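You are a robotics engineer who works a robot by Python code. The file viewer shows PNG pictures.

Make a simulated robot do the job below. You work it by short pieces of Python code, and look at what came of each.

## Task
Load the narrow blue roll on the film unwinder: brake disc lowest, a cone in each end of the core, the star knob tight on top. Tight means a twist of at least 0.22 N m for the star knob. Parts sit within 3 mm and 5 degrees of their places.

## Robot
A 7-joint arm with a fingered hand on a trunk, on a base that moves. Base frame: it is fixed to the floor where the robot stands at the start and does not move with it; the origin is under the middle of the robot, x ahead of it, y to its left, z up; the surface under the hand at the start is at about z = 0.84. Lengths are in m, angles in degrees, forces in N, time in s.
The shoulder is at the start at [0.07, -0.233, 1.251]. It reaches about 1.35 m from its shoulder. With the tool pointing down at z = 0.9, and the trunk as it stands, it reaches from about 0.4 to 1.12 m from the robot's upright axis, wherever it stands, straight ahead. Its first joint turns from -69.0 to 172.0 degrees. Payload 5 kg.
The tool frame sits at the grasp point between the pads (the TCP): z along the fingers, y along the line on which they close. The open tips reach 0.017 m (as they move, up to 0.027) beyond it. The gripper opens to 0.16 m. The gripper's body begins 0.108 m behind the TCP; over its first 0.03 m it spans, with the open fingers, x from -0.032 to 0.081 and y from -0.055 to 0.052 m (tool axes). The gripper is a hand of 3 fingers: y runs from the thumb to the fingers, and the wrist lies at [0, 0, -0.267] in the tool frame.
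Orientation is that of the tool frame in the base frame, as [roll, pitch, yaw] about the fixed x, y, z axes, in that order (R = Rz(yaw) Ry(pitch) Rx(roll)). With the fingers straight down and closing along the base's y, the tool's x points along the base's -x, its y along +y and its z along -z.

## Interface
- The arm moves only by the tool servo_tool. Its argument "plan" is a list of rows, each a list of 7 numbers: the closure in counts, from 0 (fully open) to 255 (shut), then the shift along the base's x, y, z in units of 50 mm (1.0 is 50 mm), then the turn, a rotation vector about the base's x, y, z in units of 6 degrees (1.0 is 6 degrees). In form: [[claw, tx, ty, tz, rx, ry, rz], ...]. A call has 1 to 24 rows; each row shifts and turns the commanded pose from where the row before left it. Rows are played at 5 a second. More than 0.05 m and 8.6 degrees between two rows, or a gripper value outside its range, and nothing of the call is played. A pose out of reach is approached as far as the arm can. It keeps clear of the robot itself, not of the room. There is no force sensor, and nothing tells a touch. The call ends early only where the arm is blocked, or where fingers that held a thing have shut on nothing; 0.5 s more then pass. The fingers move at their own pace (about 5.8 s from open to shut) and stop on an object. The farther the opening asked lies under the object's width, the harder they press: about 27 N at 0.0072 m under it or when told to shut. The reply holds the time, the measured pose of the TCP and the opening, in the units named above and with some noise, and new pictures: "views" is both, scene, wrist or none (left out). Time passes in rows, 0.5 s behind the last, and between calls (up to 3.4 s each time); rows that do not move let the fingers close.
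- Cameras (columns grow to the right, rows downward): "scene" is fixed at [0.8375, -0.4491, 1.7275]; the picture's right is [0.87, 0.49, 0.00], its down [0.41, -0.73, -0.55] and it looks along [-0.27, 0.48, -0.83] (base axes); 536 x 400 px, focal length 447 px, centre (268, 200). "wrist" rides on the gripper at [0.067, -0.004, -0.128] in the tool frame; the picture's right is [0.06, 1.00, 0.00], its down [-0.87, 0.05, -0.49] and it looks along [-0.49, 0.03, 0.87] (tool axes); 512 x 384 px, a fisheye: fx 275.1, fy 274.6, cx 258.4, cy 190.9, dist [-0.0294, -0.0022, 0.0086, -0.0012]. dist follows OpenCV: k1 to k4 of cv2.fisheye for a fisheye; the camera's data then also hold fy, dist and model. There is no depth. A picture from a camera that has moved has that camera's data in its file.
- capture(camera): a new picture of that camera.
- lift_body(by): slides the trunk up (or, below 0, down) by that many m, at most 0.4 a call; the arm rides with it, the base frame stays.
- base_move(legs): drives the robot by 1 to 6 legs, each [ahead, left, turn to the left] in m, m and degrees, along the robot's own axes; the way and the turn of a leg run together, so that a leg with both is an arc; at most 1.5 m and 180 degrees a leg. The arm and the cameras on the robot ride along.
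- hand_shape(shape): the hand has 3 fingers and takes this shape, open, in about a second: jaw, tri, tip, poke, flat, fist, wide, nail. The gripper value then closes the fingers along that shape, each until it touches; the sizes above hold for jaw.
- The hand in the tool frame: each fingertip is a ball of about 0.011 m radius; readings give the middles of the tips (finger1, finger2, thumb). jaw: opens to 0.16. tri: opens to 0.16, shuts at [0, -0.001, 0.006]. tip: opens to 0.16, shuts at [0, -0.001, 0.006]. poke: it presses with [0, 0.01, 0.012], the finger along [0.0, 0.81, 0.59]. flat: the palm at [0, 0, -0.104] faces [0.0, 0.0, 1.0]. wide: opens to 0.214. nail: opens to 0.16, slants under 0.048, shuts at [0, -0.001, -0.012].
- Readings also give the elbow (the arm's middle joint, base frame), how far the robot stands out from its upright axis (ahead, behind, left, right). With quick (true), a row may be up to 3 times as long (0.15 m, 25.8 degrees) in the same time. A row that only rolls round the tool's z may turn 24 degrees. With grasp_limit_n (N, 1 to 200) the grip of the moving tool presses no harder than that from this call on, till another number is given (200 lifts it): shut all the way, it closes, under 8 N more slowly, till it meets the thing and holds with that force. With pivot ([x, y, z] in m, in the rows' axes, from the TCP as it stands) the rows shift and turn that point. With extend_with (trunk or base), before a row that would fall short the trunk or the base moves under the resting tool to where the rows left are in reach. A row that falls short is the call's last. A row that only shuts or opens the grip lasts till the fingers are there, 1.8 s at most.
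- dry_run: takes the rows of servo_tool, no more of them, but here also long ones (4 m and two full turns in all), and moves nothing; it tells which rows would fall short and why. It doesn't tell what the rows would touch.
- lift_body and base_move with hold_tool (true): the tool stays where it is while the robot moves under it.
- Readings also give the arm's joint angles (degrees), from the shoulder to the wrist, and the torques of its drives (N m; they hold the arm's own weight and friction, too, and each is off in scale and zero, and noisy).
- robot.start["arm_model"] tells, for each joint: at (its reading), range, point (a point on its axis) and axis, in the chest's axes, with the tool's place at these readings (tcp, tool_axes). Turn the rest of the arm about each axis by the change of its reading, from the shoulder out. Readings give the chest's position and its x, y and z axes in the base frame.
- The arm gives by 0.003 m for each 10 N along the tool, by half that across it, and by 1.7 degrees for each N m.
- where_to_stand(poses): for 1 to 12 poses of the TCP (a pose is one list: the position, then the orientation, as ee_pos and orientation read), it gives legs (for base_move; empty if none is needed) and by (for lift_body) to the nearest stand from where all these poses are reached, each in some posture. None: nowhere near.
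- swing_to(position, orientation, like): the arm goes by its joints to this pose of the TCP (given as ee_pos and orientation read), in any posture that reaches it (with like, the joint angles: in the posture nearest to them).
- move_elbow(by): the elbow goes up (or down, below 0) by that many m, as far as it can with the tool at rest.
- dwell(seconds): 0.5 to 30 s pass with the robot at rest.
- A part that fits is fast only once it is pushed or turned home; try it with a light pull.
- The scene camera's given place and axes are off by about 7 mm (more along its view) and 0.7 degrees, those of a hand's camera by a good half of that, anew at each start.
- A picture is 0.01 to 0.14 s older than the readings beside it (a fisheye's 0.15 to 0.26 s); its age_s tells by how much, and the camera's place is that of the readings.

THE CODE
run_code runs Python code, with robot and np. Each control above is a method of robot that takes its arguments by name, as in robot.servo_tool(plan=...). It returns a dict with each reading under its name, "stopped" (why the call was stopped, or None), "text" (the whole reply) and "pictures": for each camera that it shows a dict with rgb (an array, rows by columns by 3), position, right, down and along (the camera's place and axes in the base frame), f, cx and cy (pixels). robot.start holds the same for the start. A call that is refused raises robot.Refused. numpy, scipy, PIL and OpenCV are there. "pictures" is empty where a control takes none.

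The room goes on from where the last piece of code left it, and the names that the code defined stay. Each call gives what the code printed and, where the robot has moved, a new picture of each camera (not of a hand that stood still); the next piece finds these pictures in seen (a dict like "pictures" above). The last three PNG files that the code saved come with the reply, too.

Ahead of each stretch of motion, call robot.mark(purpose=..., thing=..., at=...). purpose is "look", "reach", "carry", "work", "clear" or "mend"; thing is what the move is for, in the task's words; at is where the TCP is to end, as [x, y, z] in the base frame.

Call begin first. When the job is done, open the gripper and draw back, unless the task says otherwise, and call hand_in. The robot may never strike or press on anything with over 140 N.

Request:
begin()

```text
The code runs in /workdir/runs/start0.
clock: 0.0
ee_pos: [0.6169, 0.3204, 1.1292]
orientation: [-179.9, 0.0, 179.9]
grip_width: 0.1597
shape: jaw
fingertips: [[0.0148, 0.0898, 0.007], [-0.0155, 0.0905, 0.0067], [0.0008, -0.0923, 0.0046]]
joint angles: [118.0, -8.9, -93.5, 86.5, -83.7, 27.9, 96.1]
joint torques: [46.08, 11.9, 14.89, -9.4, -0.11, 0.06, -0.18]
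elbow: [0.5604, -0.1097, 1.5058]
trunk travel left (down, up): [-0.641, 0.299]
robot x, y, heading: [-0.001, 0.0007, -0.2]
stands out: [0.671, 0.28, 0.423, 0.312]
chest position: [0.0044, -0.0005, 1.2504]
chest axes: [[1.0, 0.0, -0.0045], [0.0, 1.0, 0.0003], [0.0045, -0.0003, 1.0]]
at 0 s; pictures: scene, wrist
```

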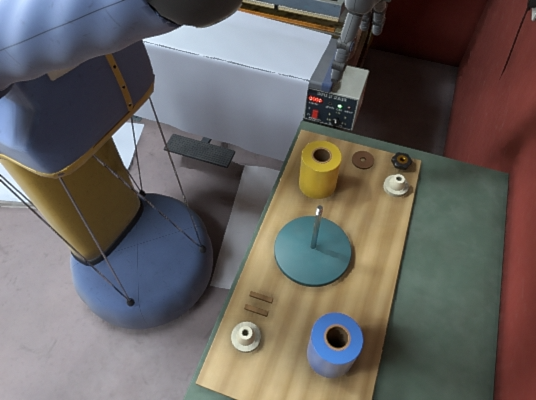

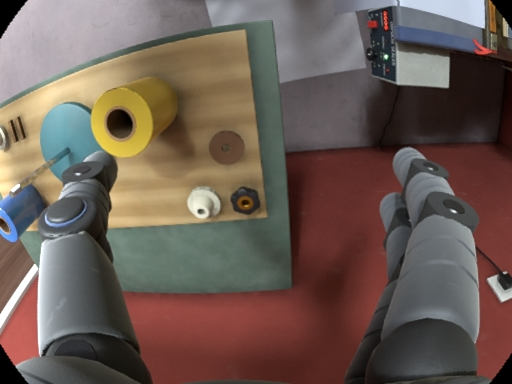

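```python
import cv2, json
from PIL import Image
s=robot.start
for k,v in s.items():
    if k!='pictures': print(k,':',v)
for c,p in s['pictures'].items():
    print(c,{k:v for k,v in p.items() if k!='rgb'})
def save(p,name,box=None,k=3):
    im=p['rgb'] if isinstance(p,dict) else p
    im=np.clip(im,0,255).astype(np.uint8)
    if box: im=im[box[1]:box[3],box[0]:box[2]]
    im=cv2.resize(im,None,fx=k,fy=k,interpolation=cv2.INTER_CUBIC)
    Image.fromarray(im).save(name)
save(s['pictures']['scene'],'a.png',(190,110,450,400),4)
save(s['pictures']['wrist'],'b.png',(0,20,300,300),4)
```

```text
stopped : None
text : clock: 0.0
ee_pos: [0.6169, 0.3204, 1.1292]
orientation: [-179.9, 0.0, 179.9]
grip_width: 0.1597
shape: jaw
fingertips: [[0.0148, 0.0898, 0.007], [-0.0155, 0.0905, 0.0067], [0.0008, -0.0923, 0.0046]]
joint angles: [118.0, -8.9, -93.5, 86.5, -83.7, 27.9, 96.1]
joint torques: [46.08, 11.9, 14.89, -9.4, -0.11, 0.06, -0.18]
elbow: [0.5604, -0.1097, 1.5058]
trunk travel left (down, up): [-0.641, 0.299]
robot x, y, heading: [-0.001, 0.0007, -0.2]
stands out: [0.671, 0.28, 0.423, 0.312]
chest position: [0.0044, -0.0005, 1.2504]
chest axes: [[1.0, 0.0, -0.0045], [0.0, 1.0, 0.0003], [0.0045, -0.0003, 1.0]]
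clock : 0.0
ee_pos : [0.6169, 0.3204, 1.1292]
orientation : [-179.9, 0.0, 179.9]
grip_width : 0.1597
shape : jaw
fingertips : [[0.0148, 0.0898, 0.007], [-0.0155, 0.0905, 0.0067], [0.0008, -0.0923, 0.0046]]
joint angles : [118.0, -8.9, -93.5, 86.5, -83.7, 27.9, 96.1]
joint torques : [46.08, 11.9, 14.89, -9.4, -0.11, 0.06, -0.18]
elbow : [0.5604, -0.1097, 1.5058]
trunk travel left (down, up) : [-0.641, 0.299]
robot x, y, heading : [-0.001, 0.0007, -0.2]
stands out : [0.671, 0.28, 0.423, 0.312]
chest position : [0.0044, -0.0005, 1.2504]
chest axes : [[1.0, 0.0, -0.0045], [0.0, 1.0, 0.0003], [0.0045, -0.0003, 1.0]]
arm_model : {'at': [117.99, -8.89, -93.45, 86.52, -83.7, 27.86, 96.13], 'range': [[-66.0, 170.0], [-23.0, 147.0], [-147.0, 147.0], [2.0, 144.0], [-84.0, 84.0], [-115.0, 115.0], [-172.0, 172.0]], 'point': [[0.0644, -0.145, 0.0009], [0.0644, -0.2329, 0.0009], [0.2111, -0.2068, 0.0796], [0.5492, -0.1089, 0.2587], [0.5591, 0.3162, 0.2351], [0.6035, 0.3209, 0.1521], [0.604, 0.3209, 0.0971]], 'axis': [[0.0, -1.0, 0.0003], [0.4732, -0.0002, -0.881], [0.8704, 0.1547, 0.4675], [-0.4805, 0.0597, 0.8749], [0.8753, 0.0946, 0.4743], [-0.1068, 0.9943, -0.0012], [0.0079, -0.0003, -1.0]], 'slides': [False, False, False, False, False, False, False], 'tcp': [0.6056, 0.3208, -0.1146], 'tool_axes': [[-1.0, 0.0, -0.0079], [0.0, 1.0, -0.0003], [0.0079, -0.0003, -1.0]]}
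scene {'position': array([ 0.8375, -0.4491,  1.7275]), 'right': array([0.8715, 0.4904, 0.    ]), 'down': array([ 0.4092, -0.7272, -0.5512]), 'along': array([-0.2703,  0.4803, -0.8344]), 'f': 447.4, 'cx': 268.0, 'cy': 200.0, 'age_s': 0.024}
wrist {'position': array([0.5497, 0.3162, 1.2573]), 'right': array([-6.130e-02,  9.982e-01, -4.000e-04]), 'down': array([0.869 , 0.0536, 0.4919]), 'along': array([ 0.4909,  0.0299, -0.8706]), 'f': 275.1, 'cx': 258.4, 'cy': 190.9, 'fy': 274.6, 'dist': array([-0.0294, -0.0022,  0.0086, -0.0012]), 'model': 'fisheye', 'age_s': 0.226}
at 0 s; pictures: a.png, b.png
```

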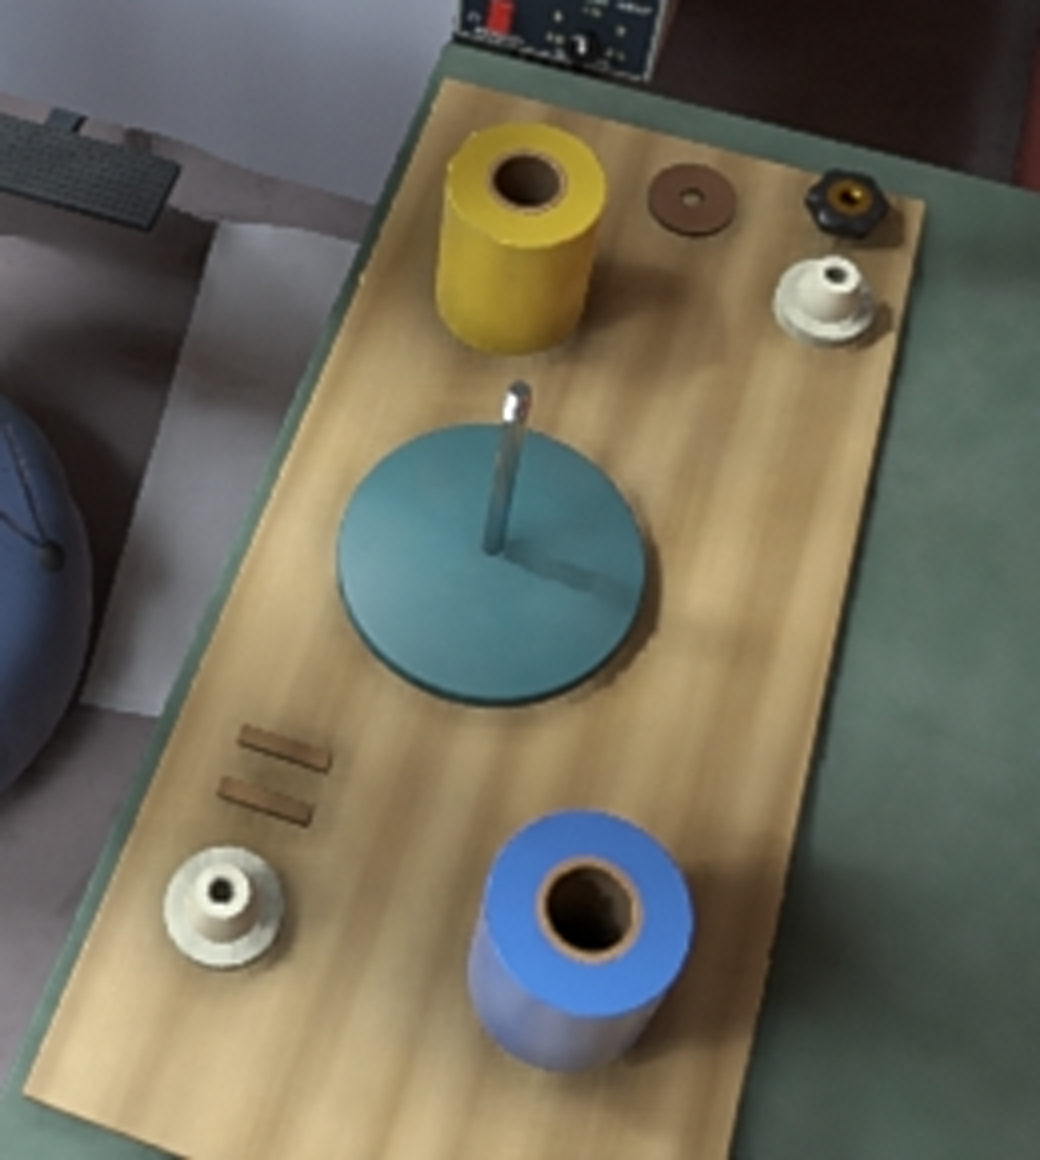

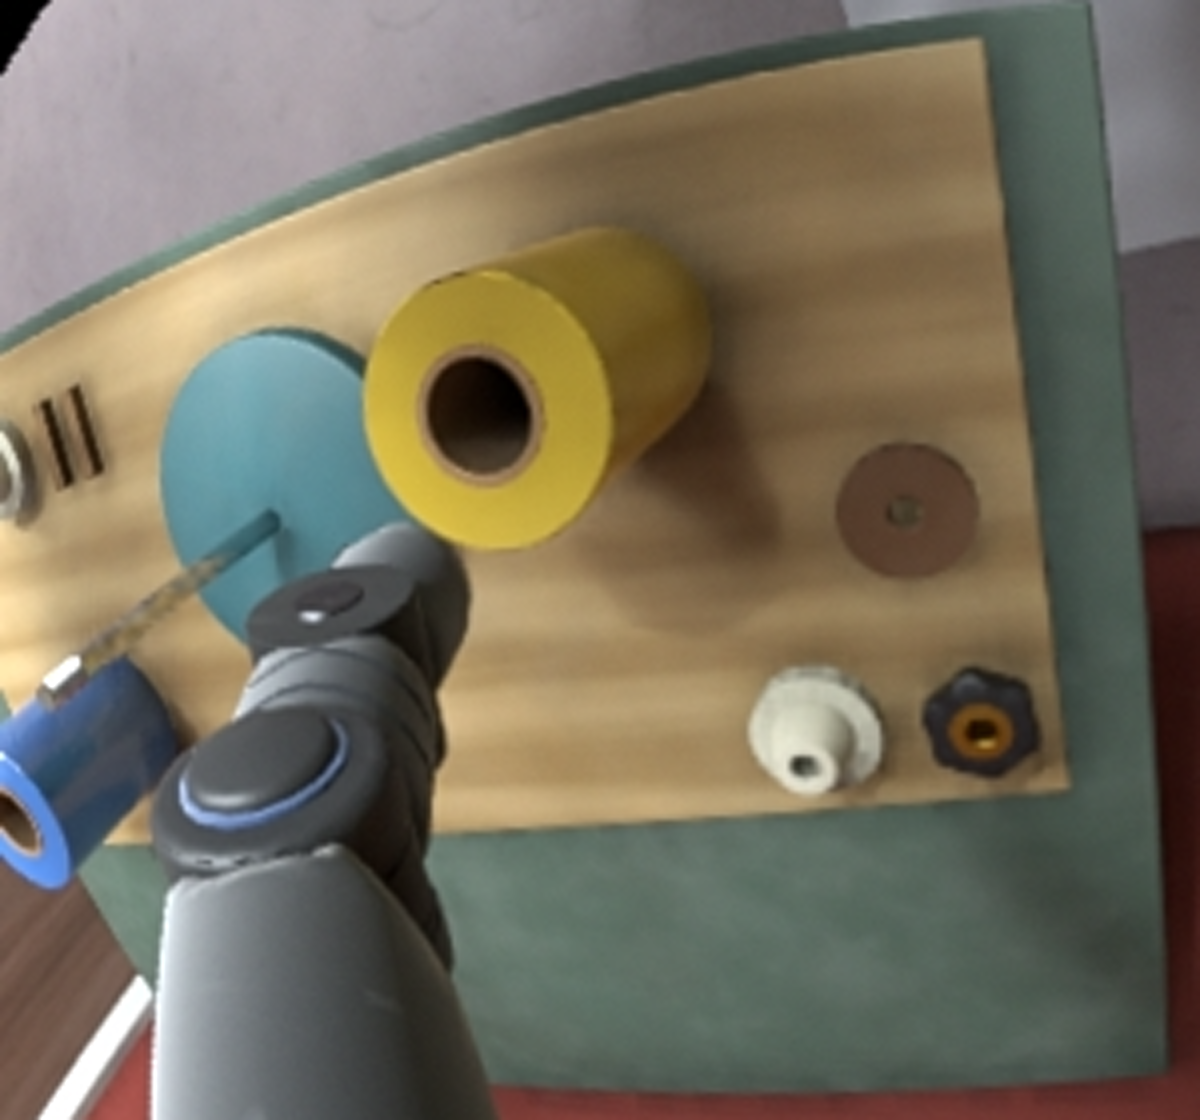

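```python
from scipy.spatial.transform import Rotation as Rot
from scipy.optimize import least_squares
np.set_printoptions(precision=4,suppress=True,linewidth=160)
def cap(cam,n=6):
    ims=[];ps=[]
    for i in range(n):
        r=robot.capture(camera=cam); p=r['pictures'][cam]; ims.append(p['rgb'].astype(float)); ps.append(p)
    q=dict(ps[-1]); q['rgb']=np.mean(ims,0)
    for k in ['position','right','down','along']: q[k]=np.mean([p[k] for p in ps],0)
    q['last']=r
    return q
def camR(p): return np.array([p['right'],p['down'],p['along']],float)
def ray(p,u,v):
    if p.get('model')=='fisheye':
        x=(u-p['cx'])/p['f']; y=(v-p['cy'])/p['fy']; td=np.hypot(x,y); t=td; k=p['dist']
        for i in range(20): t=td/(1+k[0]*t**2+k[1]*t**4+k[2]*t**6+k[3]*t**8)
        d=np.array([np.sin(t)*x/td,np.sin(t)*y/td,np.cos(t)])
    else:
        d=np.array([(u-p['cx'])/p['f'],(v-p['cy'])/p['f'],1]); d/=np.linalg.norm(d)
    return camR(p).T@d
def proj(p,X):
    X=np.atleast_2d(X); c=(X-p['position'])@camR(p).T
    if p.get('model')=='fisheye':
        r=np.hypot(c[:,0],c[:,1]); t=np.arctan2(r,c[:,2]); k=p['dist']; td=t*(1+k[0]*t**2+k[1]*t**4+k[2]*t**6+k[3]*t**8)
        return np.c_[p['cx']+p['f']*td*c[:,0]/r,p['cy']+p['fy']*td*c[:,1]/r]
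    return np.c_[p['cx']+p['f']*c[:,0]/c[:,2],p['cy']+p['f']*c[:,1]/c[:,2]]
def onz(p,u,v,z):
    d=ray(p,u,v); return p['position']+d*(z-p['position'][2])/d[2]
def tri(obs):
    A=np.zeros((3,3));b=np.zeros(3)
    for p,u,v in obs:
        d=ray(p,u,v);M=np.eye(3)-np.outer(d,d);A+=M;b+=M@p['position']
    X=np.linalg.solve(A,b)
    return X,np.array([np.linalg.norm(np.cross(X-p['position'],ray(p,u,v))) for p,u,v in obs])
S0=cap('scene',8);W0=cap('wrist',8)
print(W0['last']['text'])
print({k:v for k,v in W0.items() if k not in('rgb','last')})
def grid(p,name,box,k=8,step=10,pts=None,gain=1):
    im=np.clip(p['rgb']*gain,0,255).astype(np.uint8)[box[1]:box[3],box[0]:box[2]]
    im=np.ascontiguousarray(cv2.resize(im,None,fx=k,fy=k,interpolation=cv2.INTER_CUBIC))
    for u in range((box[0]//step+1)*step,box[2],step):
        x=int((u-box[0]+.5)*k); cv2.line(im,(x,0),(x,8),(255,255,255),1); cv2.putText(im,str(u),(x-12,20),0,.4,(255,255,255),1)
    for v in range((box[1]//step+1)*step,box[3],step):
        y=int((v-box[1]+.5)*k); cv2.line(im,(0,y),(8,y),(255,255,255),1); cv2.putText(im,str(v),(10,y+4),0,.4,(255,255,255),1)
    if pts is not None:
        for u,v in pts: cv2.circle(im,(int((u-box[0]+.5)*k),int((v-box[1]+.5)*k)),1,(255,0,0),-1)
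    Image.fromarray(im).save(name)
grid(S0,'a.png',(340,140,430,210),12)
grid(W0,'b.png',(175,120,275,230),10)
grid(S0,'c.png',(220,280,290,360),12)
```

```text
taken
{'position': array([0.5497, 0.3162, 1.2573]), 'right': array([-0.0613,  0.9982, -0.0004]), 'down': array([0.869 , 0.0536, 0.4919]), 'along': array([ 0.4909,  0.0299, -0.8706]), 'f': 275.1, 'cx': 258.4, 'cy': 190.9, 'fy': 274.6, 'dist': array([-0.0294, -0.0022,  0.0086, -0.0012]), 'model': 'fisheye', 'age_s': 0.226}
at 0 s; pictures: a.png, b.png, c.png
```

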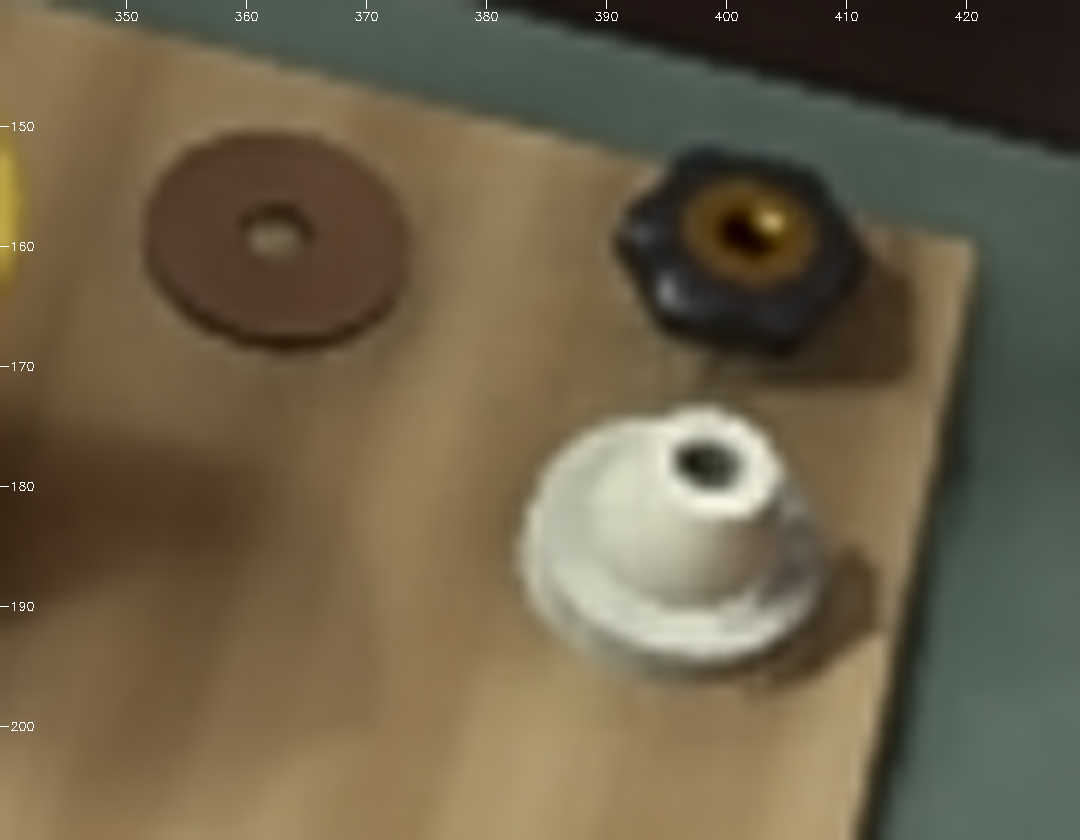

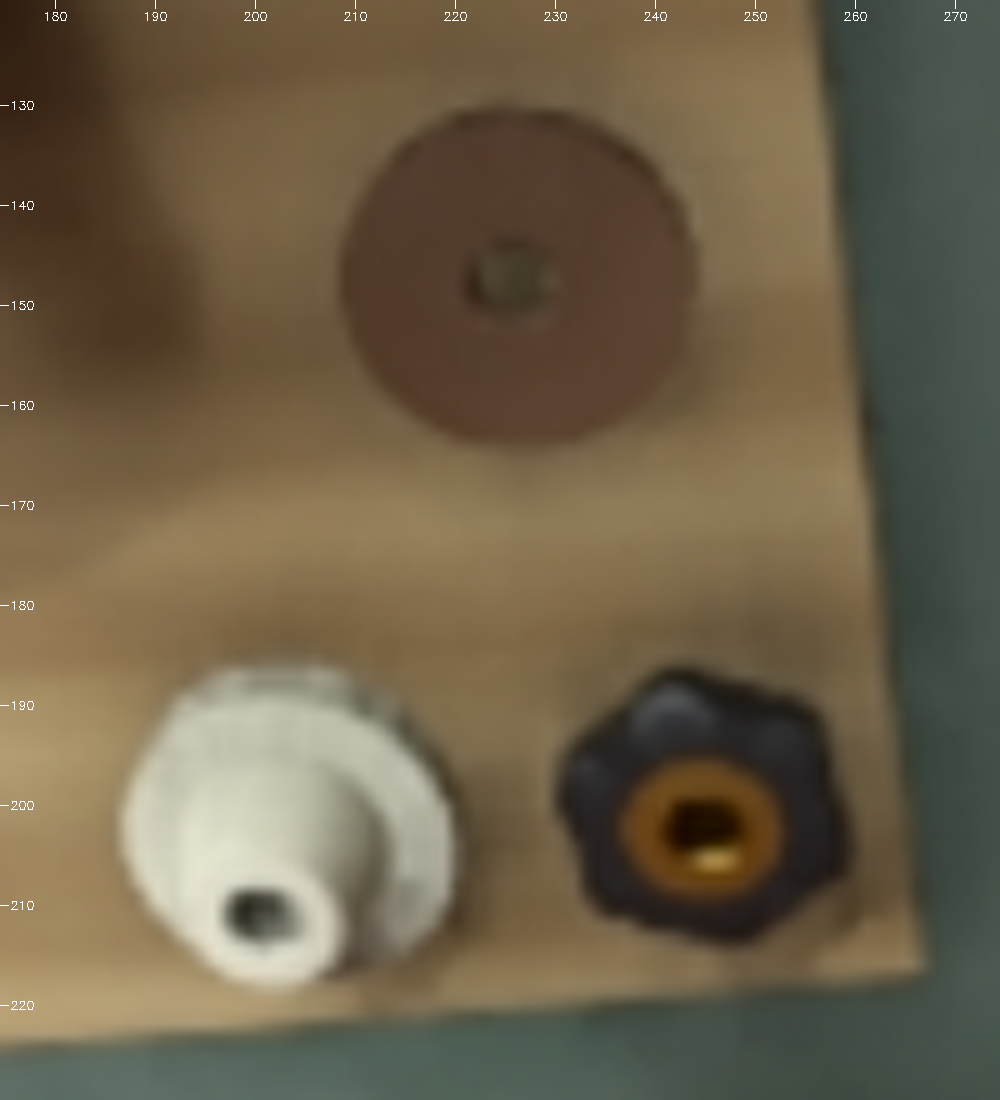

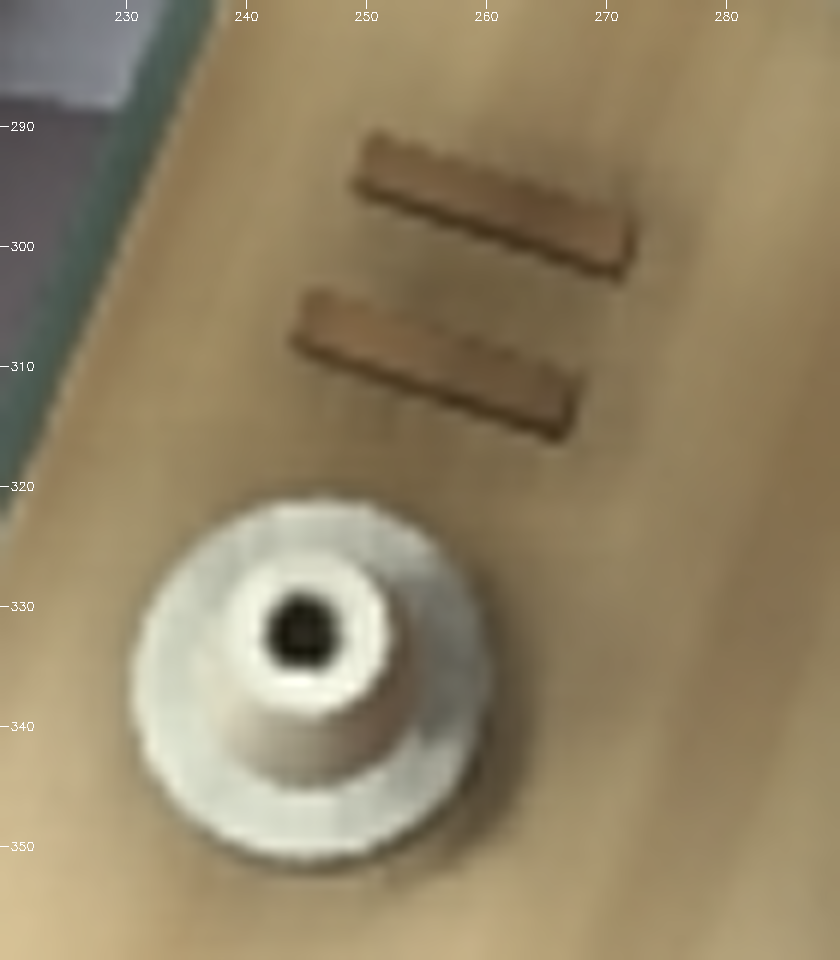

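```python
grid(S0,'a.png',(265,130,365,295),7)
grid(W0,'b.png',(0,70,180,250),6)
grid(S0,'c.png',(295,300,375,390),10)
```

```text
at 0 s; pictures: a.png, b.png, c.png
```

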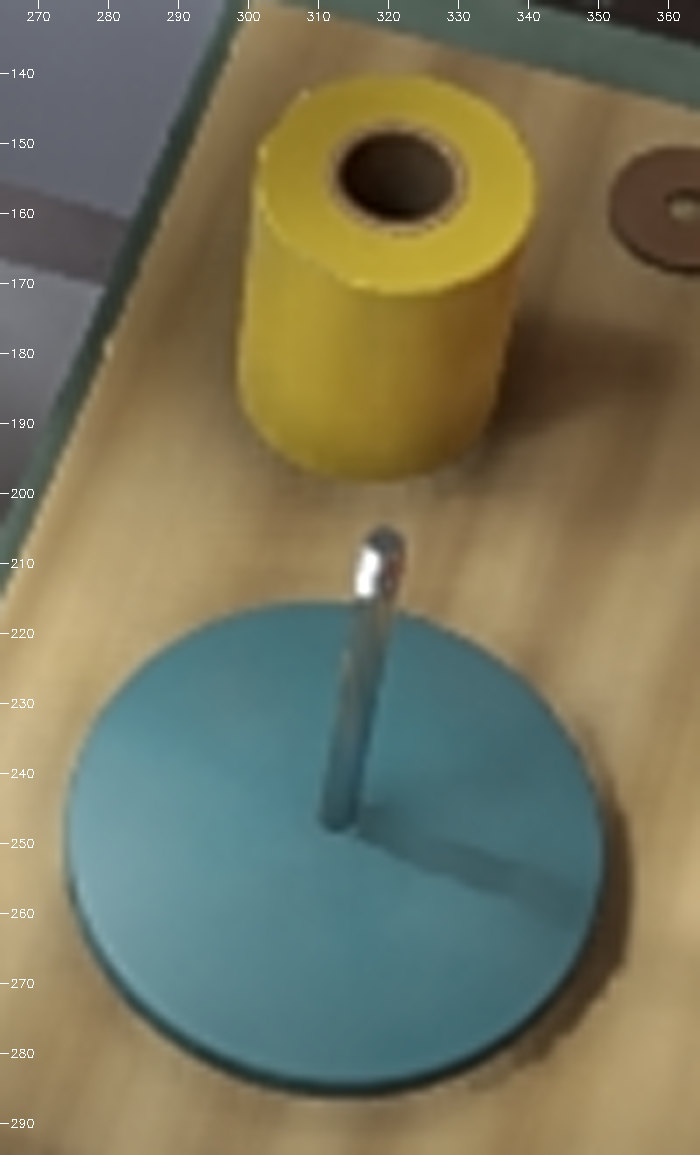

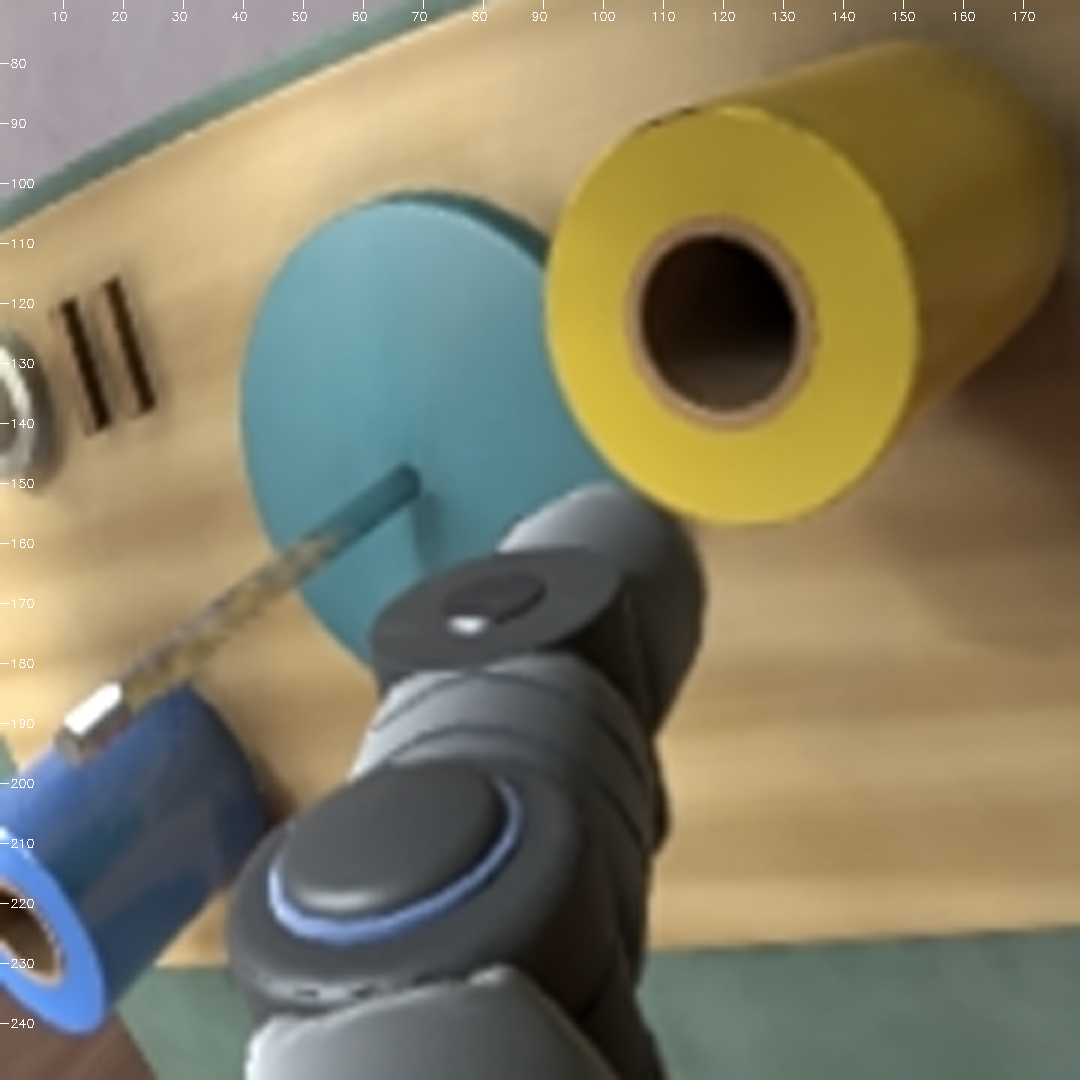

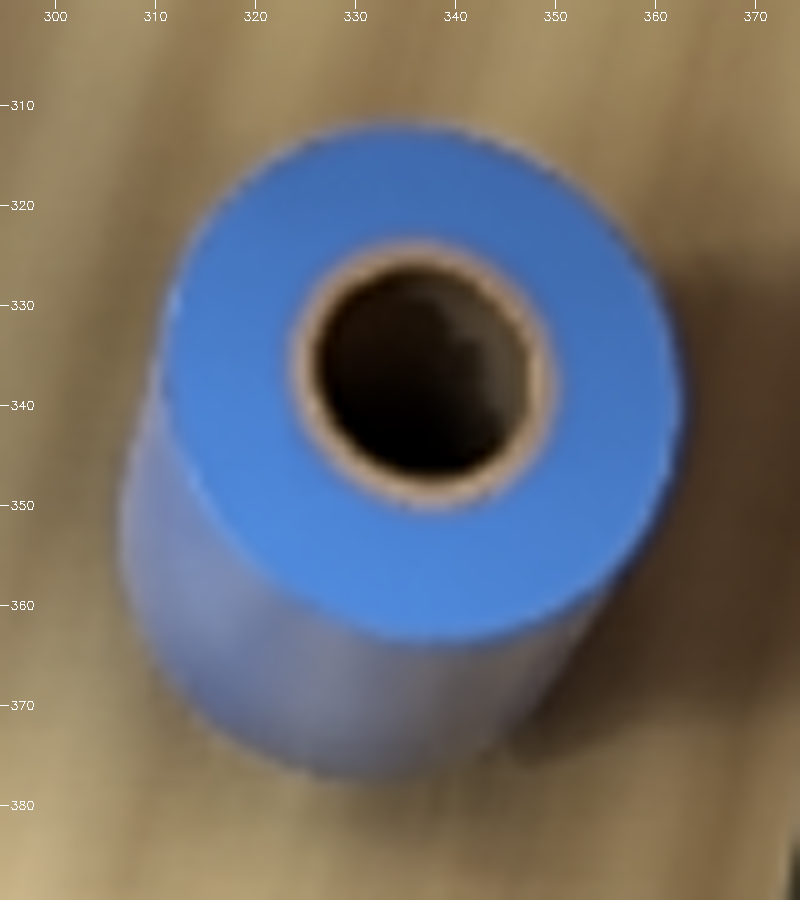

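```python
M={'disc':((362.4,159),(226.2,147.4)),'knob':((401.8,158.6),(244.7,202.5)),'coneA_top':((398.3,178.2),(200.8,211.1)),
'yel':((321.2,154.8),(119.6,123)),'sp_base':((312.8,246.3),(67,149.7)),'sp_top':((319.4,207.3),(11.3,193)),
'corner1':((420.8,159.5),(267.3,216.7)),'corner2':((301,129.3),(245.3,29.3)),'stick':((272,297),(24,138))}
for k,(a,b) in M.items():
    print(k,*tri([(S0,*a),(W0,*b)]))
for n,a,b,z in [('disc',(208.5,147),(244.3,147),.845),('knob',(230,199),(259.6,204),.865),('coneflange',(186.5,202),(220,204),.85),('conetop',(193.5,211),(208.5,211),.885),('conehole',(197,211),(204.5,211),.885),('dischole',(221.5,147.4),(230.5,147.4),.845)]:
    print(n,np.linalg.norm(onz(W0,*a,z)-onz(W0,*b,z)))
for n,a,b,z in [('blue',(310.5,337),(362.8,339),.94),('core',(326,336),(347.5,337),.94),('plate',(274,248),(350.5,250),.852),('rod',(315.5,211),(322.2,211),1.02),('coneB',(230.3,336),(260.5,336),.85),('coneBtop',(238,332),(252,332),.885),('st1',(249.5,292.5),(271.3,299.5),.845),('st2',(244.7,305.5),(266.7,313),.845)]:
    A=onz(S0,*a,z);B=onz(S0,*b,z);print(n,np.linalg.norm(A-B),(A+B)/2,A,B)
```

```text
disc [0.7004 0.2746 0.8562] [0.0009 0.0009]
knob [0.7867 0.3074 0.8756] [0.0015 0.0015]
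coneA_top [0.8004 0.2364 0.8883] [0.0012 0.0012]
yel [0.6327 0.153  0.9615] [0.0002 0.0002]
sp_base [ 0.7021 -0.016   0.8766] [0.0012 0.0012]
sp_top [ 0.7019 -0.0165  1.0317] [0.0007 0.0007]
corner1 [0.8277 0.348  0.8534] [0.0018 0.0018]
corner2 [0.518  0.2954 0.8464] [0.0004 0.0004]
stick [ 0.6791 -0.1526  0.8621] [0.0007 0.0007]
disc 0.057900562134834056
knob 0.05049673405044405
coneflange 0.06095904221260885
conetop 0.025641815121012063
conehole 0.012823431093248766
dischole 0.014549603799432136
blue 0.09142393927279233 [ 0.8293 -0.1894  0.94  ] [ 0.7887 -0.2103  0.94  ] [ 0.87   -0.1685  0.94  ]
core 0.03763924038420006 [ 0.8284 -0.1869  0.94  ] [ 0.8116 -0.1954  0.94  ] [ 0.8452 -0.1785  0.94  ]
plate 0.16711157243247587 [ 0.7011 -0.0097  0.852 ] [ 0.6271 -0.0485  0.852 ] [0.7751 0.0292 0.852 ]
rod 0.012494961307391736 [ 0.703  -0.0168  1.02  ] [ 0.6976 -0.0198  1.02  ] [ 0.7085 -0.0137  1.02  ]
coneB 0.05911690756456068 [ 0.6712 -0.2437  0.85  ] [ 0.6454 -0.2582  0.85  ] [ 0.6969 -0.2293  0.85  ]
coneBtop 0.02644215819891689 [ 0.6733 -0.2458  0.885 ] [ 0.6617 -0.2523  0.885 ] [ 0.6848 -0.2394  0.885 ]
st1 0.047768231507937714 [ 0.6546 -0.1565  0.845 ] [ 0.6312 -0.1609  0.845 ] [ 0.6781 -0.152   0.845 ]
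st2 0.047701151423249294 [ 0.6604 -0.1857  0.845 ] [ 0.6369 -0.1899  0.845 ] [ 0.6839 -0.1815  0.845 ]
at 0 s; pictures: none, as the robot has not moved
```

```python
from scipy.spatial.transform import Slerp
def RPY(o): return Rot.from_euler('xyz',o,degrees=True)
Rdown=RPY([180,0,180])
def Rz(a): return Rot.from_euler('z',a,degrees=True)
def Ry(a): return Rot.from_euler('y',a,degrees=True)
def Rx(a): return Rot.from_euler('x',a,degrees=True)
cmd={'p':np.array(s['ee_pos']),'R':RPY(s['orientation']),'g':0.}
def cnt(w): return float(np.clip(255*(1-w/0.16),0,255))
def rows(wps,v=0.03,w=7,ease=True):
    """wps: list of (p,R,g); one flowing path, eased at both ends"""
    P=[cmd['p']];Rs=[cmd['R']];G=[cmd['g']]
    for p,R,g in wps:
        P.append(P[-1] if p is None else np.array(p,float));Rs.append(Rs[-1] if R is None else R);G.append(G[-1] if g is None else g)
    L=[max(np.linalg.norm(P[i+1]-P[i])/v,np.degrees((Rs[i+1]*Rs[i].inv()).magnitude())/w,1e-3) for i in range(len(wps))]
    T=np.r_[0,np.cumsum(L)]
    n=int(np.ceil(T[-1]-1e-6))
    wt=np.ones(max(n,1))
    if ease and n>=3: wt=np.r_[.5,np.ones(n-1),.6,.25]
    t=np.r_[0,np.cumsum(wt)]/wt.sum()*T[-1]; t=np.clip(t,0,T[-1])
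    P=np.array(P);pp=np.c_[[np.interp(t,T,P[:,i]) for i in range(3)]].T
    rr=Slerp(T,Rot.concatenate(Rs))(t);gg=np.interp(t,T,G)
    plan=[[float(gg[i+1]),*map(float,(pp[i+1]-pp[i])/0.05),*map(float,(rr[i+1]*rr[i].inv()).as_rotvec(degrees=True)/6)] for i in range(len(t)-1)]
    return plan,(P[-1],Rs[-1],G[-1])
LOG=[]
def show(r):
    print('t',r['clock'],'pos',r['ee_pos'],'ori',r['orientation'],'w',r['grip_width'],'stop',r['stopped'])
    print('  err mm',(np.array(r['ee_pos'])-cmd['p'])*1000,'deg',(RPY(r['orientation'])*cmd['R'].inv()).as_rotvec(degrees=True).round(2))
    print('  q',r['joint angles'],'tau',r['joint torques']); print('  tips',r['fingertips'],'elbow',r['elbow'],'chest',r['chest position'])
def play(plan,quiet=False,**kw):
    global last
    for i in range(0,len(plan),24):
        part=plan[i:i+24]
        r=robot.servo_tool(plan=part,**kw); last=r; LOG.append(r)
        for row in part:
            cmd['p']=cmd['p']+np.array(row[1:4])*0.05; cmd['R']=Rot.from_rotvec(np.array(row[4:])*6,degrees=True)*cmd['R']; cmd['g']=row[0]
        if r['stopped']: print(r['text']); break
    if not quiet: show(r)
    return r
def go(wps,v=0.03,w=7,hold=0,ease=True,quiet=False,**kw):
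    plan,_=rows(wps,v,w,ease); plan+=[[plan[-1][0],0,0,0,0,0,0]]*hold
    return play(plan,quiet,**kw)
def dry(wps):
    p0,R0=cmd['p'],cmd['R'];plan=[]
    for p,R in wps:
        p=np.array(p);plan.append([cmd['g'],*map(float,(p-p0)/.05),*map(float,(R*R0.inv()).as_rotvec(degrees=True)/6)]);p0,R0=p,R
    r=robot.dry_run(plan=plan);print(r['text']);return r
a=robot.capture(camera='wrist')['pictures']['wrist']['rgb'].astype(float);b=robot.capture(camera='wrist')['pictures']['wrist']['rgb'].astype(float)
print('grain',(a-b).std())
Y=Rz(10)
r=dry([([.70,.275,.87],Rdown),([.70,.275,1.07],Rdown),([.702,-.016,1.07],Rdown),([.702,-.016,.94],Rdown),([.702,-.016,1.07],Rdown),([.80,.236,1.0],Rdown),([.80,.236,.87],Rdown),([.80,.236,1.07],Rdown),([.702,-.016,1.07],Rdown),([.829,-.187,.92],Rdown),([.829,-.187,1.13],Rdown),([.702,-.016,1.13],Rdown),
([.672,-.245,.87],Y*Rdown),([.665,-.22,.95],Y*Ry(-45)*Rdown),([.66,-.173,.885],Y*Ry(-95)*Rdown),([.62,-.18,.97],Y*Ry(-60)*Rdown),([.69,-.167,.94],Y*Ry(55)*Rdown),([.66,-.173,.88],Y*Ry(55)*Rdown),([.68,-.12,1.1],Rdown),([.702,-.016,1.1],Rdown)])
print(r.keys())
```

```text
grain 1.4886631250427471
would fall short: row 16, 17, 18, 19, 20 (row 16: joint 4, 5 at its end (1 is at the shoulder); short by 0.049 m and 18.0 degrees; another posture of the arm reaches the last pose; with extend_with the robot looks for a place from which the rows are in reach)
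fingertips at the last pose, as now bent (base frame): [[0.684, 0.074, 1.095], [0.714, 0.074, 1.095], [0.7, -0.108, 1.096]]
dict_keys(['stopped', 'text', 'would fall short', 'fingertips at the last pose, as now bent (base frame)', 'pictures'])
at 0 s; pictures: scene, wrist
```

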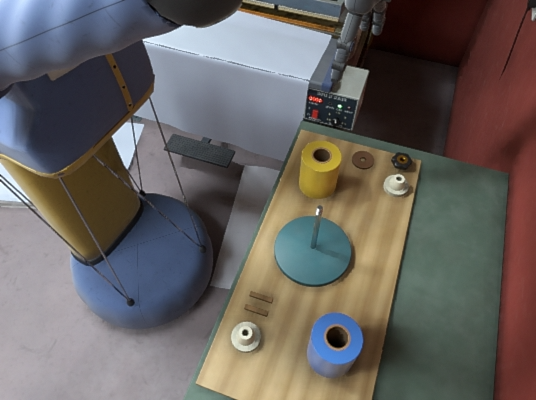

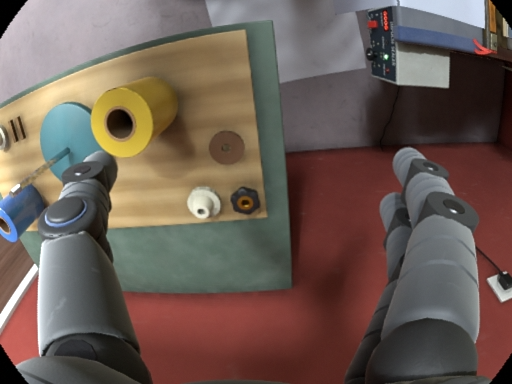

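```python
robot.mark(purpose='reach',thing='brake disc',at=[0.700,0.275,0.868])
r=robot.hand_shape(shape='nail');show(r)
r=go([([0.685,0.283,1.03],Rdown,cnt(.11)),([0.699,0.275,0.97],Rdown,cnt(.085))],v=0.02,hold=3)
W1=cap('wrist');W1['r']=r;S1=cap('scene');S1['r']=r;W0['r']=s;S0['r']=s
save(W1,'a.png',k=2)
print(r['text'])
```

```text
t 0.9 pos [0.6168, 0.3206, 1.1291] ori [-179.9, 0.0, 179.9] w 0.1597 stop None
  err mm [-0.1  0.2 -0.1] deg [0. 0. 0.]
  q [118.0, -8.9, -93.4, 86.5, -83.7, 27.9, 96.1] tau [46.28, 10.45, 14.81, -10.82, -0.12, -0.25, -0.22]
  tips [[0.0148, 0.0898, 0.007], [-0.0155, 0.0905, 0.0067], [0.0008, -0.0923, 0.0046]] elbow [0.5604, -0.1097, 1.5058] chest [0.0044, -0.0005, 1.2504]
t 4.7 pos [0.6973, 0.2745, 0.9721] ori [-179.9, 0.0, 179.9] w 0.0847 stop None
  err mm [-1.7 -0.5  2.1] deg [-0.1  0.  -0.1]
  q [115.1, -7.8, -112.6, 87.0, -65.0, 26.0, 95.6] tau [49.61, 7.72, 14.03, -9.85, -0.15, -0.05, -0.07]
  tips [[0.0149, 0.0529, 0.0064], [-0.0156, 0.0531, 0.006], [0.0002, -0.0538, 0.0047]] elbow [0.5763, -0.1228, 1.4697] chest [0.0048, -0.0008, 1.2504]
clock: 4.7
ee_pos: [0.6973, 0.2745, 0.9721]
orientation: [-179.9, 0.0, 179.9]
grip_width: 0.0847
shape: nail
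fingertips: [[0.0149, 0.0529, 0.0064], [-0.0156, 0.0531, 0.006], [0.0002, -0.0538, 0.0047]]
joint angles: [115.1, -7.8, -112.6, 87.0, -65.0, 26.0, 95.6]
joint torques: [49.61, 7.72, 14.03, -9.85, -0.15, -0.05, -0.07]
elbow: [0.5763, -0.1228, 1.4697]
joints allow a turn about the tool's z of: [80.0, -150.0]
trunk travel left (down, up): [-0.641, 0.299]
robot x, y, heading: [-0.001, 0.0007, -0.2]
stands out: [0.751, 0.28, 0.363, 0.312]
chest position: [0.0048, -0.0008, 1.2504]
chest axes: [[1.0, 0.0, -0.0048], [0.0, 1.0, 0.0004], [0.0048, -0.0004, 1.0]]
at 5 s; pictures: scene, wrist, a.png
```

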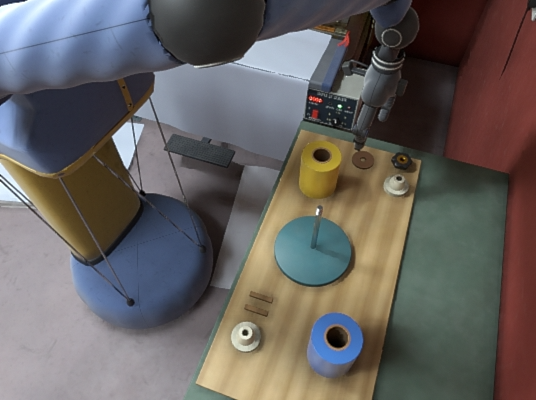

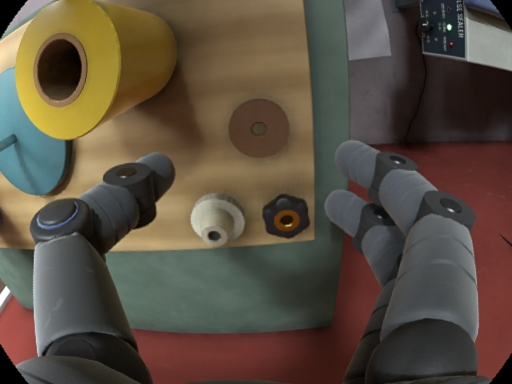

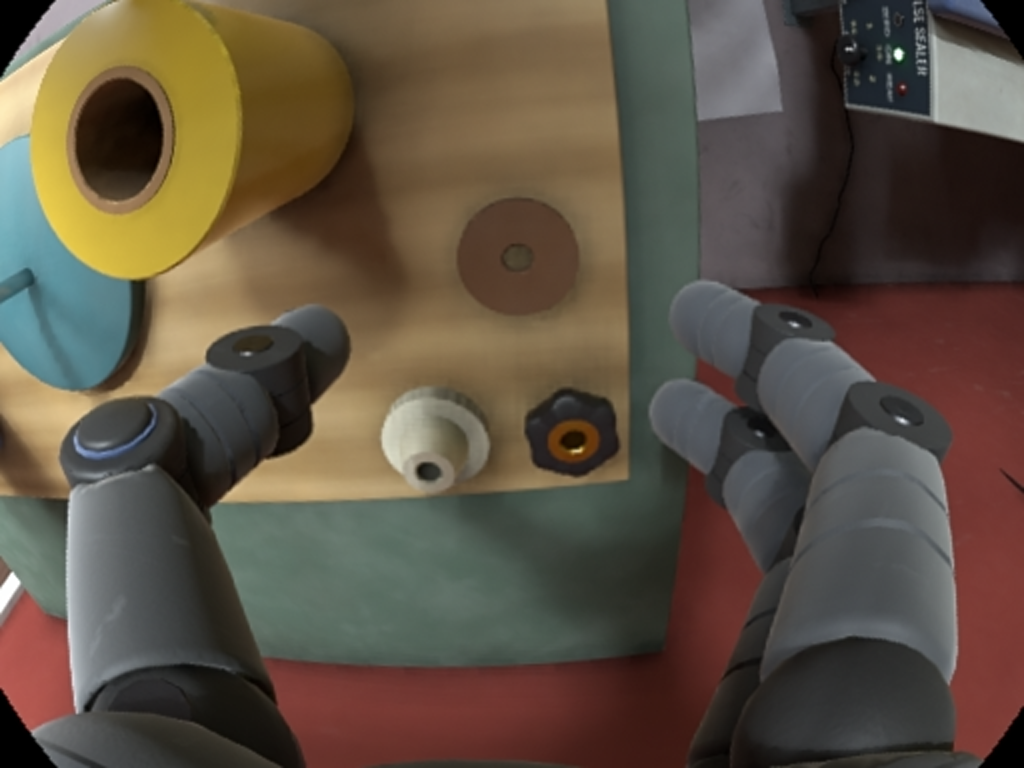

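```python
from scipy.ndimage import map_coordinates, gaussian_filter1d
def circ(c,r,a0=0,a1=360,n=48,R=None):
    a=np.radians(np.linspace(a0,a1,n,endpoint=(a1-a0)<360)); X=np.c_[np.cos(a),np.sin(a),0*a]*r
    if R is not None: X=R.apply(X)
    return X+np.array(c)
def snap(p,uv,nrm,rng=3,thr=4):
    out=[];t=np.arange(-rng-1,rng+1.01,.1)
    for q,n in zip(uv,nrm):
        xy=q+t[:,None]*n
        if xy.min()<1 or xy[:,0].max()>p['rgb'].shape[1]-2 or xy[:,1].max()>p['rgb'].shape[0]-2: continue
        pr=np.array([map_coordinates(p['rgb'][:,:,c],[xy[:,1],xy[:,0]],order=1) for c in range(3)])
        g=np.linalg.norm(gaussian_filter1d(pr,5,axis=1,order=1),axis=0)*10
        g2=g[10:-10];i=np.argmax(g2)
        if g2[i]>thr and 0<i<len(g2)-1: out.append(xy[i+10])
    return np.array(out).reshape(-1,2)
def ell(p,u,v,a,b,a0=0,a1=360,rng=2.5,n=40,thr=4):
    t=np.radians(np.linspace(a0,a1,n,endpoint=False));uv=np.c_[u+a*np.cos(t),v+b*np.sin(t)];nr=np.c_[b*np.cos(t),a*np.sin(t)];nr/=np.linalg.norm(nr,axis=1)[:,None]
    return snap(p,uv,nr,rng,thr)
CAL={'w':np.zeros(6),'s':np.zeros(6)}
def cor(p,cal=None):
    cal=cal or CAL; d=cal['w' if p.get('model')=='fisheye' else 's']; q=dict(p); R=camR(p)
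    U,_,Vt=np.linalg.svd(R);R=U@Vt
    q['position']=p['position']+R.T@d[:3]; R2=Rot.from_rotvec(d[3:]).as_matrix().T@R; q['right'],q['down'],q['along']=R2; return q
def rays(p,uv):
    uv=np.atleast_2d(uv)
    if p.get('model')=='fisheye':
        x=(uv[:,0]-p['cx'])/p['f']; y=(uv[:,1]-p['cy'])/p['fy']; td=np.hypot(x,y); t=td; k=p['dist']
        for i in range(8): t=td/(1+k[0]*t**2+k[1]*t**4+k[2]*t**6+k[3]*t**8)
        d=np.c_[np.sin(t)*x/td,np.sin(t)*y/td,np.cos(t)]
    else:
        d=np.c_[(uv[:,0]-p['cx'])/p['f'],(uv[:,1]-p['cy'])/p['f'],np.ones(len(uv))]; d/=np.linalg.norm(d,axis=1)[:,None]
    return d@camR(p)
def cedge(p,c,r,a0=0,a1=360,n=48,rng=2.5,R=None,thr=4):
    q=cor(p);uv=proj(q,circ(c,r,a0,a1,n,R));uv2=proj(q,circ(c,r,a0+.5,a1+.5,n,R));t=uv2-uv;t/=np.linalg.norm(t,axis=1)[:,None]
    return snap(p,uv,np.c_[t[:,1],-t[:,0]],rng,thr)
def cres(q,uv,c,r,nz=np.array([0,0,1.])):
    c=np.array(c);d=rays(q,uv);t=((c-q['position'])@nz)/(d@nz);X=q['position']+d*t[:,None];e=X-c;rr=np.linalg.norm(e,axis=1);e/=rr[:,None]
    P=c+e*r;tg=np.cross(nz,e);m=np.cross(tg,d);m/=np.linalg.norm(m,axis=1)[:,None]
    return np.sum((X-P)*m,1)/t*q['f']
def sres(q,uv,c,r):
    d=rays(q,uv);e=c-q['position'];return (np.linalg.norm(np.cross(d,e),axis=1)-r)/np.linalg.norm(e)*q['f']
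def tips(r): return np.array(r['ee_pos'])+RPY(r['orientation']).apply(np.array(r['fingertips']))
print(proj(W1,tips(W1['r'])),proj(W0,tips(s)))
for n,a,b,c in [('disc',(259,128),(226.2,147.4),(362.4,159)),('cone',(214.3,235.3),(200.8,211.1),(398.3,178.2)),('knob',(286.5,220),(244.7,202.5),(401.8,158.6))]:
    print(n,tri([(W1,*a),(W0,*b)]),tri([(W1,*a),(S0,*c)]))
grid(W1,'a.png',(180,90,330,255),7)
grid(W1,'b.png',(310,125,420,260),8,pts=proj(W1,tips(W1['r'])))
grid(S1,'c.png',(330,20,430,170),7,pts=proj(S1,tips(W1['r'])),gain=1.5)
```

```text
[[356.2591 160.304 ]
 [345.4741 207.6038]
 [161.2485 174.4737]] [[409.1347 164.6466]
 [396.7014 207.3976]
 [104.8968 170.31  ]]
disc (array([0.6981, 0.2756, 0.8646]), array([0.0004, 0.0004])) (array([0.7002, 0.275 , 0.8554]), array([0.0007, 0.0007]))
cone (array([0.7898, 0.2402, 0.9039]), array([0.001, 0.001])) (array([0.8004, 0.2369, 0.8877]), array([0.0012, 0.0012]))
knob (array([0.7855, 0.3081, 0.8786]), array([0.0007, 0.0007])) (array([0.7863, 0.3076, 0.875 ]), array([0.0011, 0.0011]))
at 5 s; pictures: a.png, b.png, c.png
```

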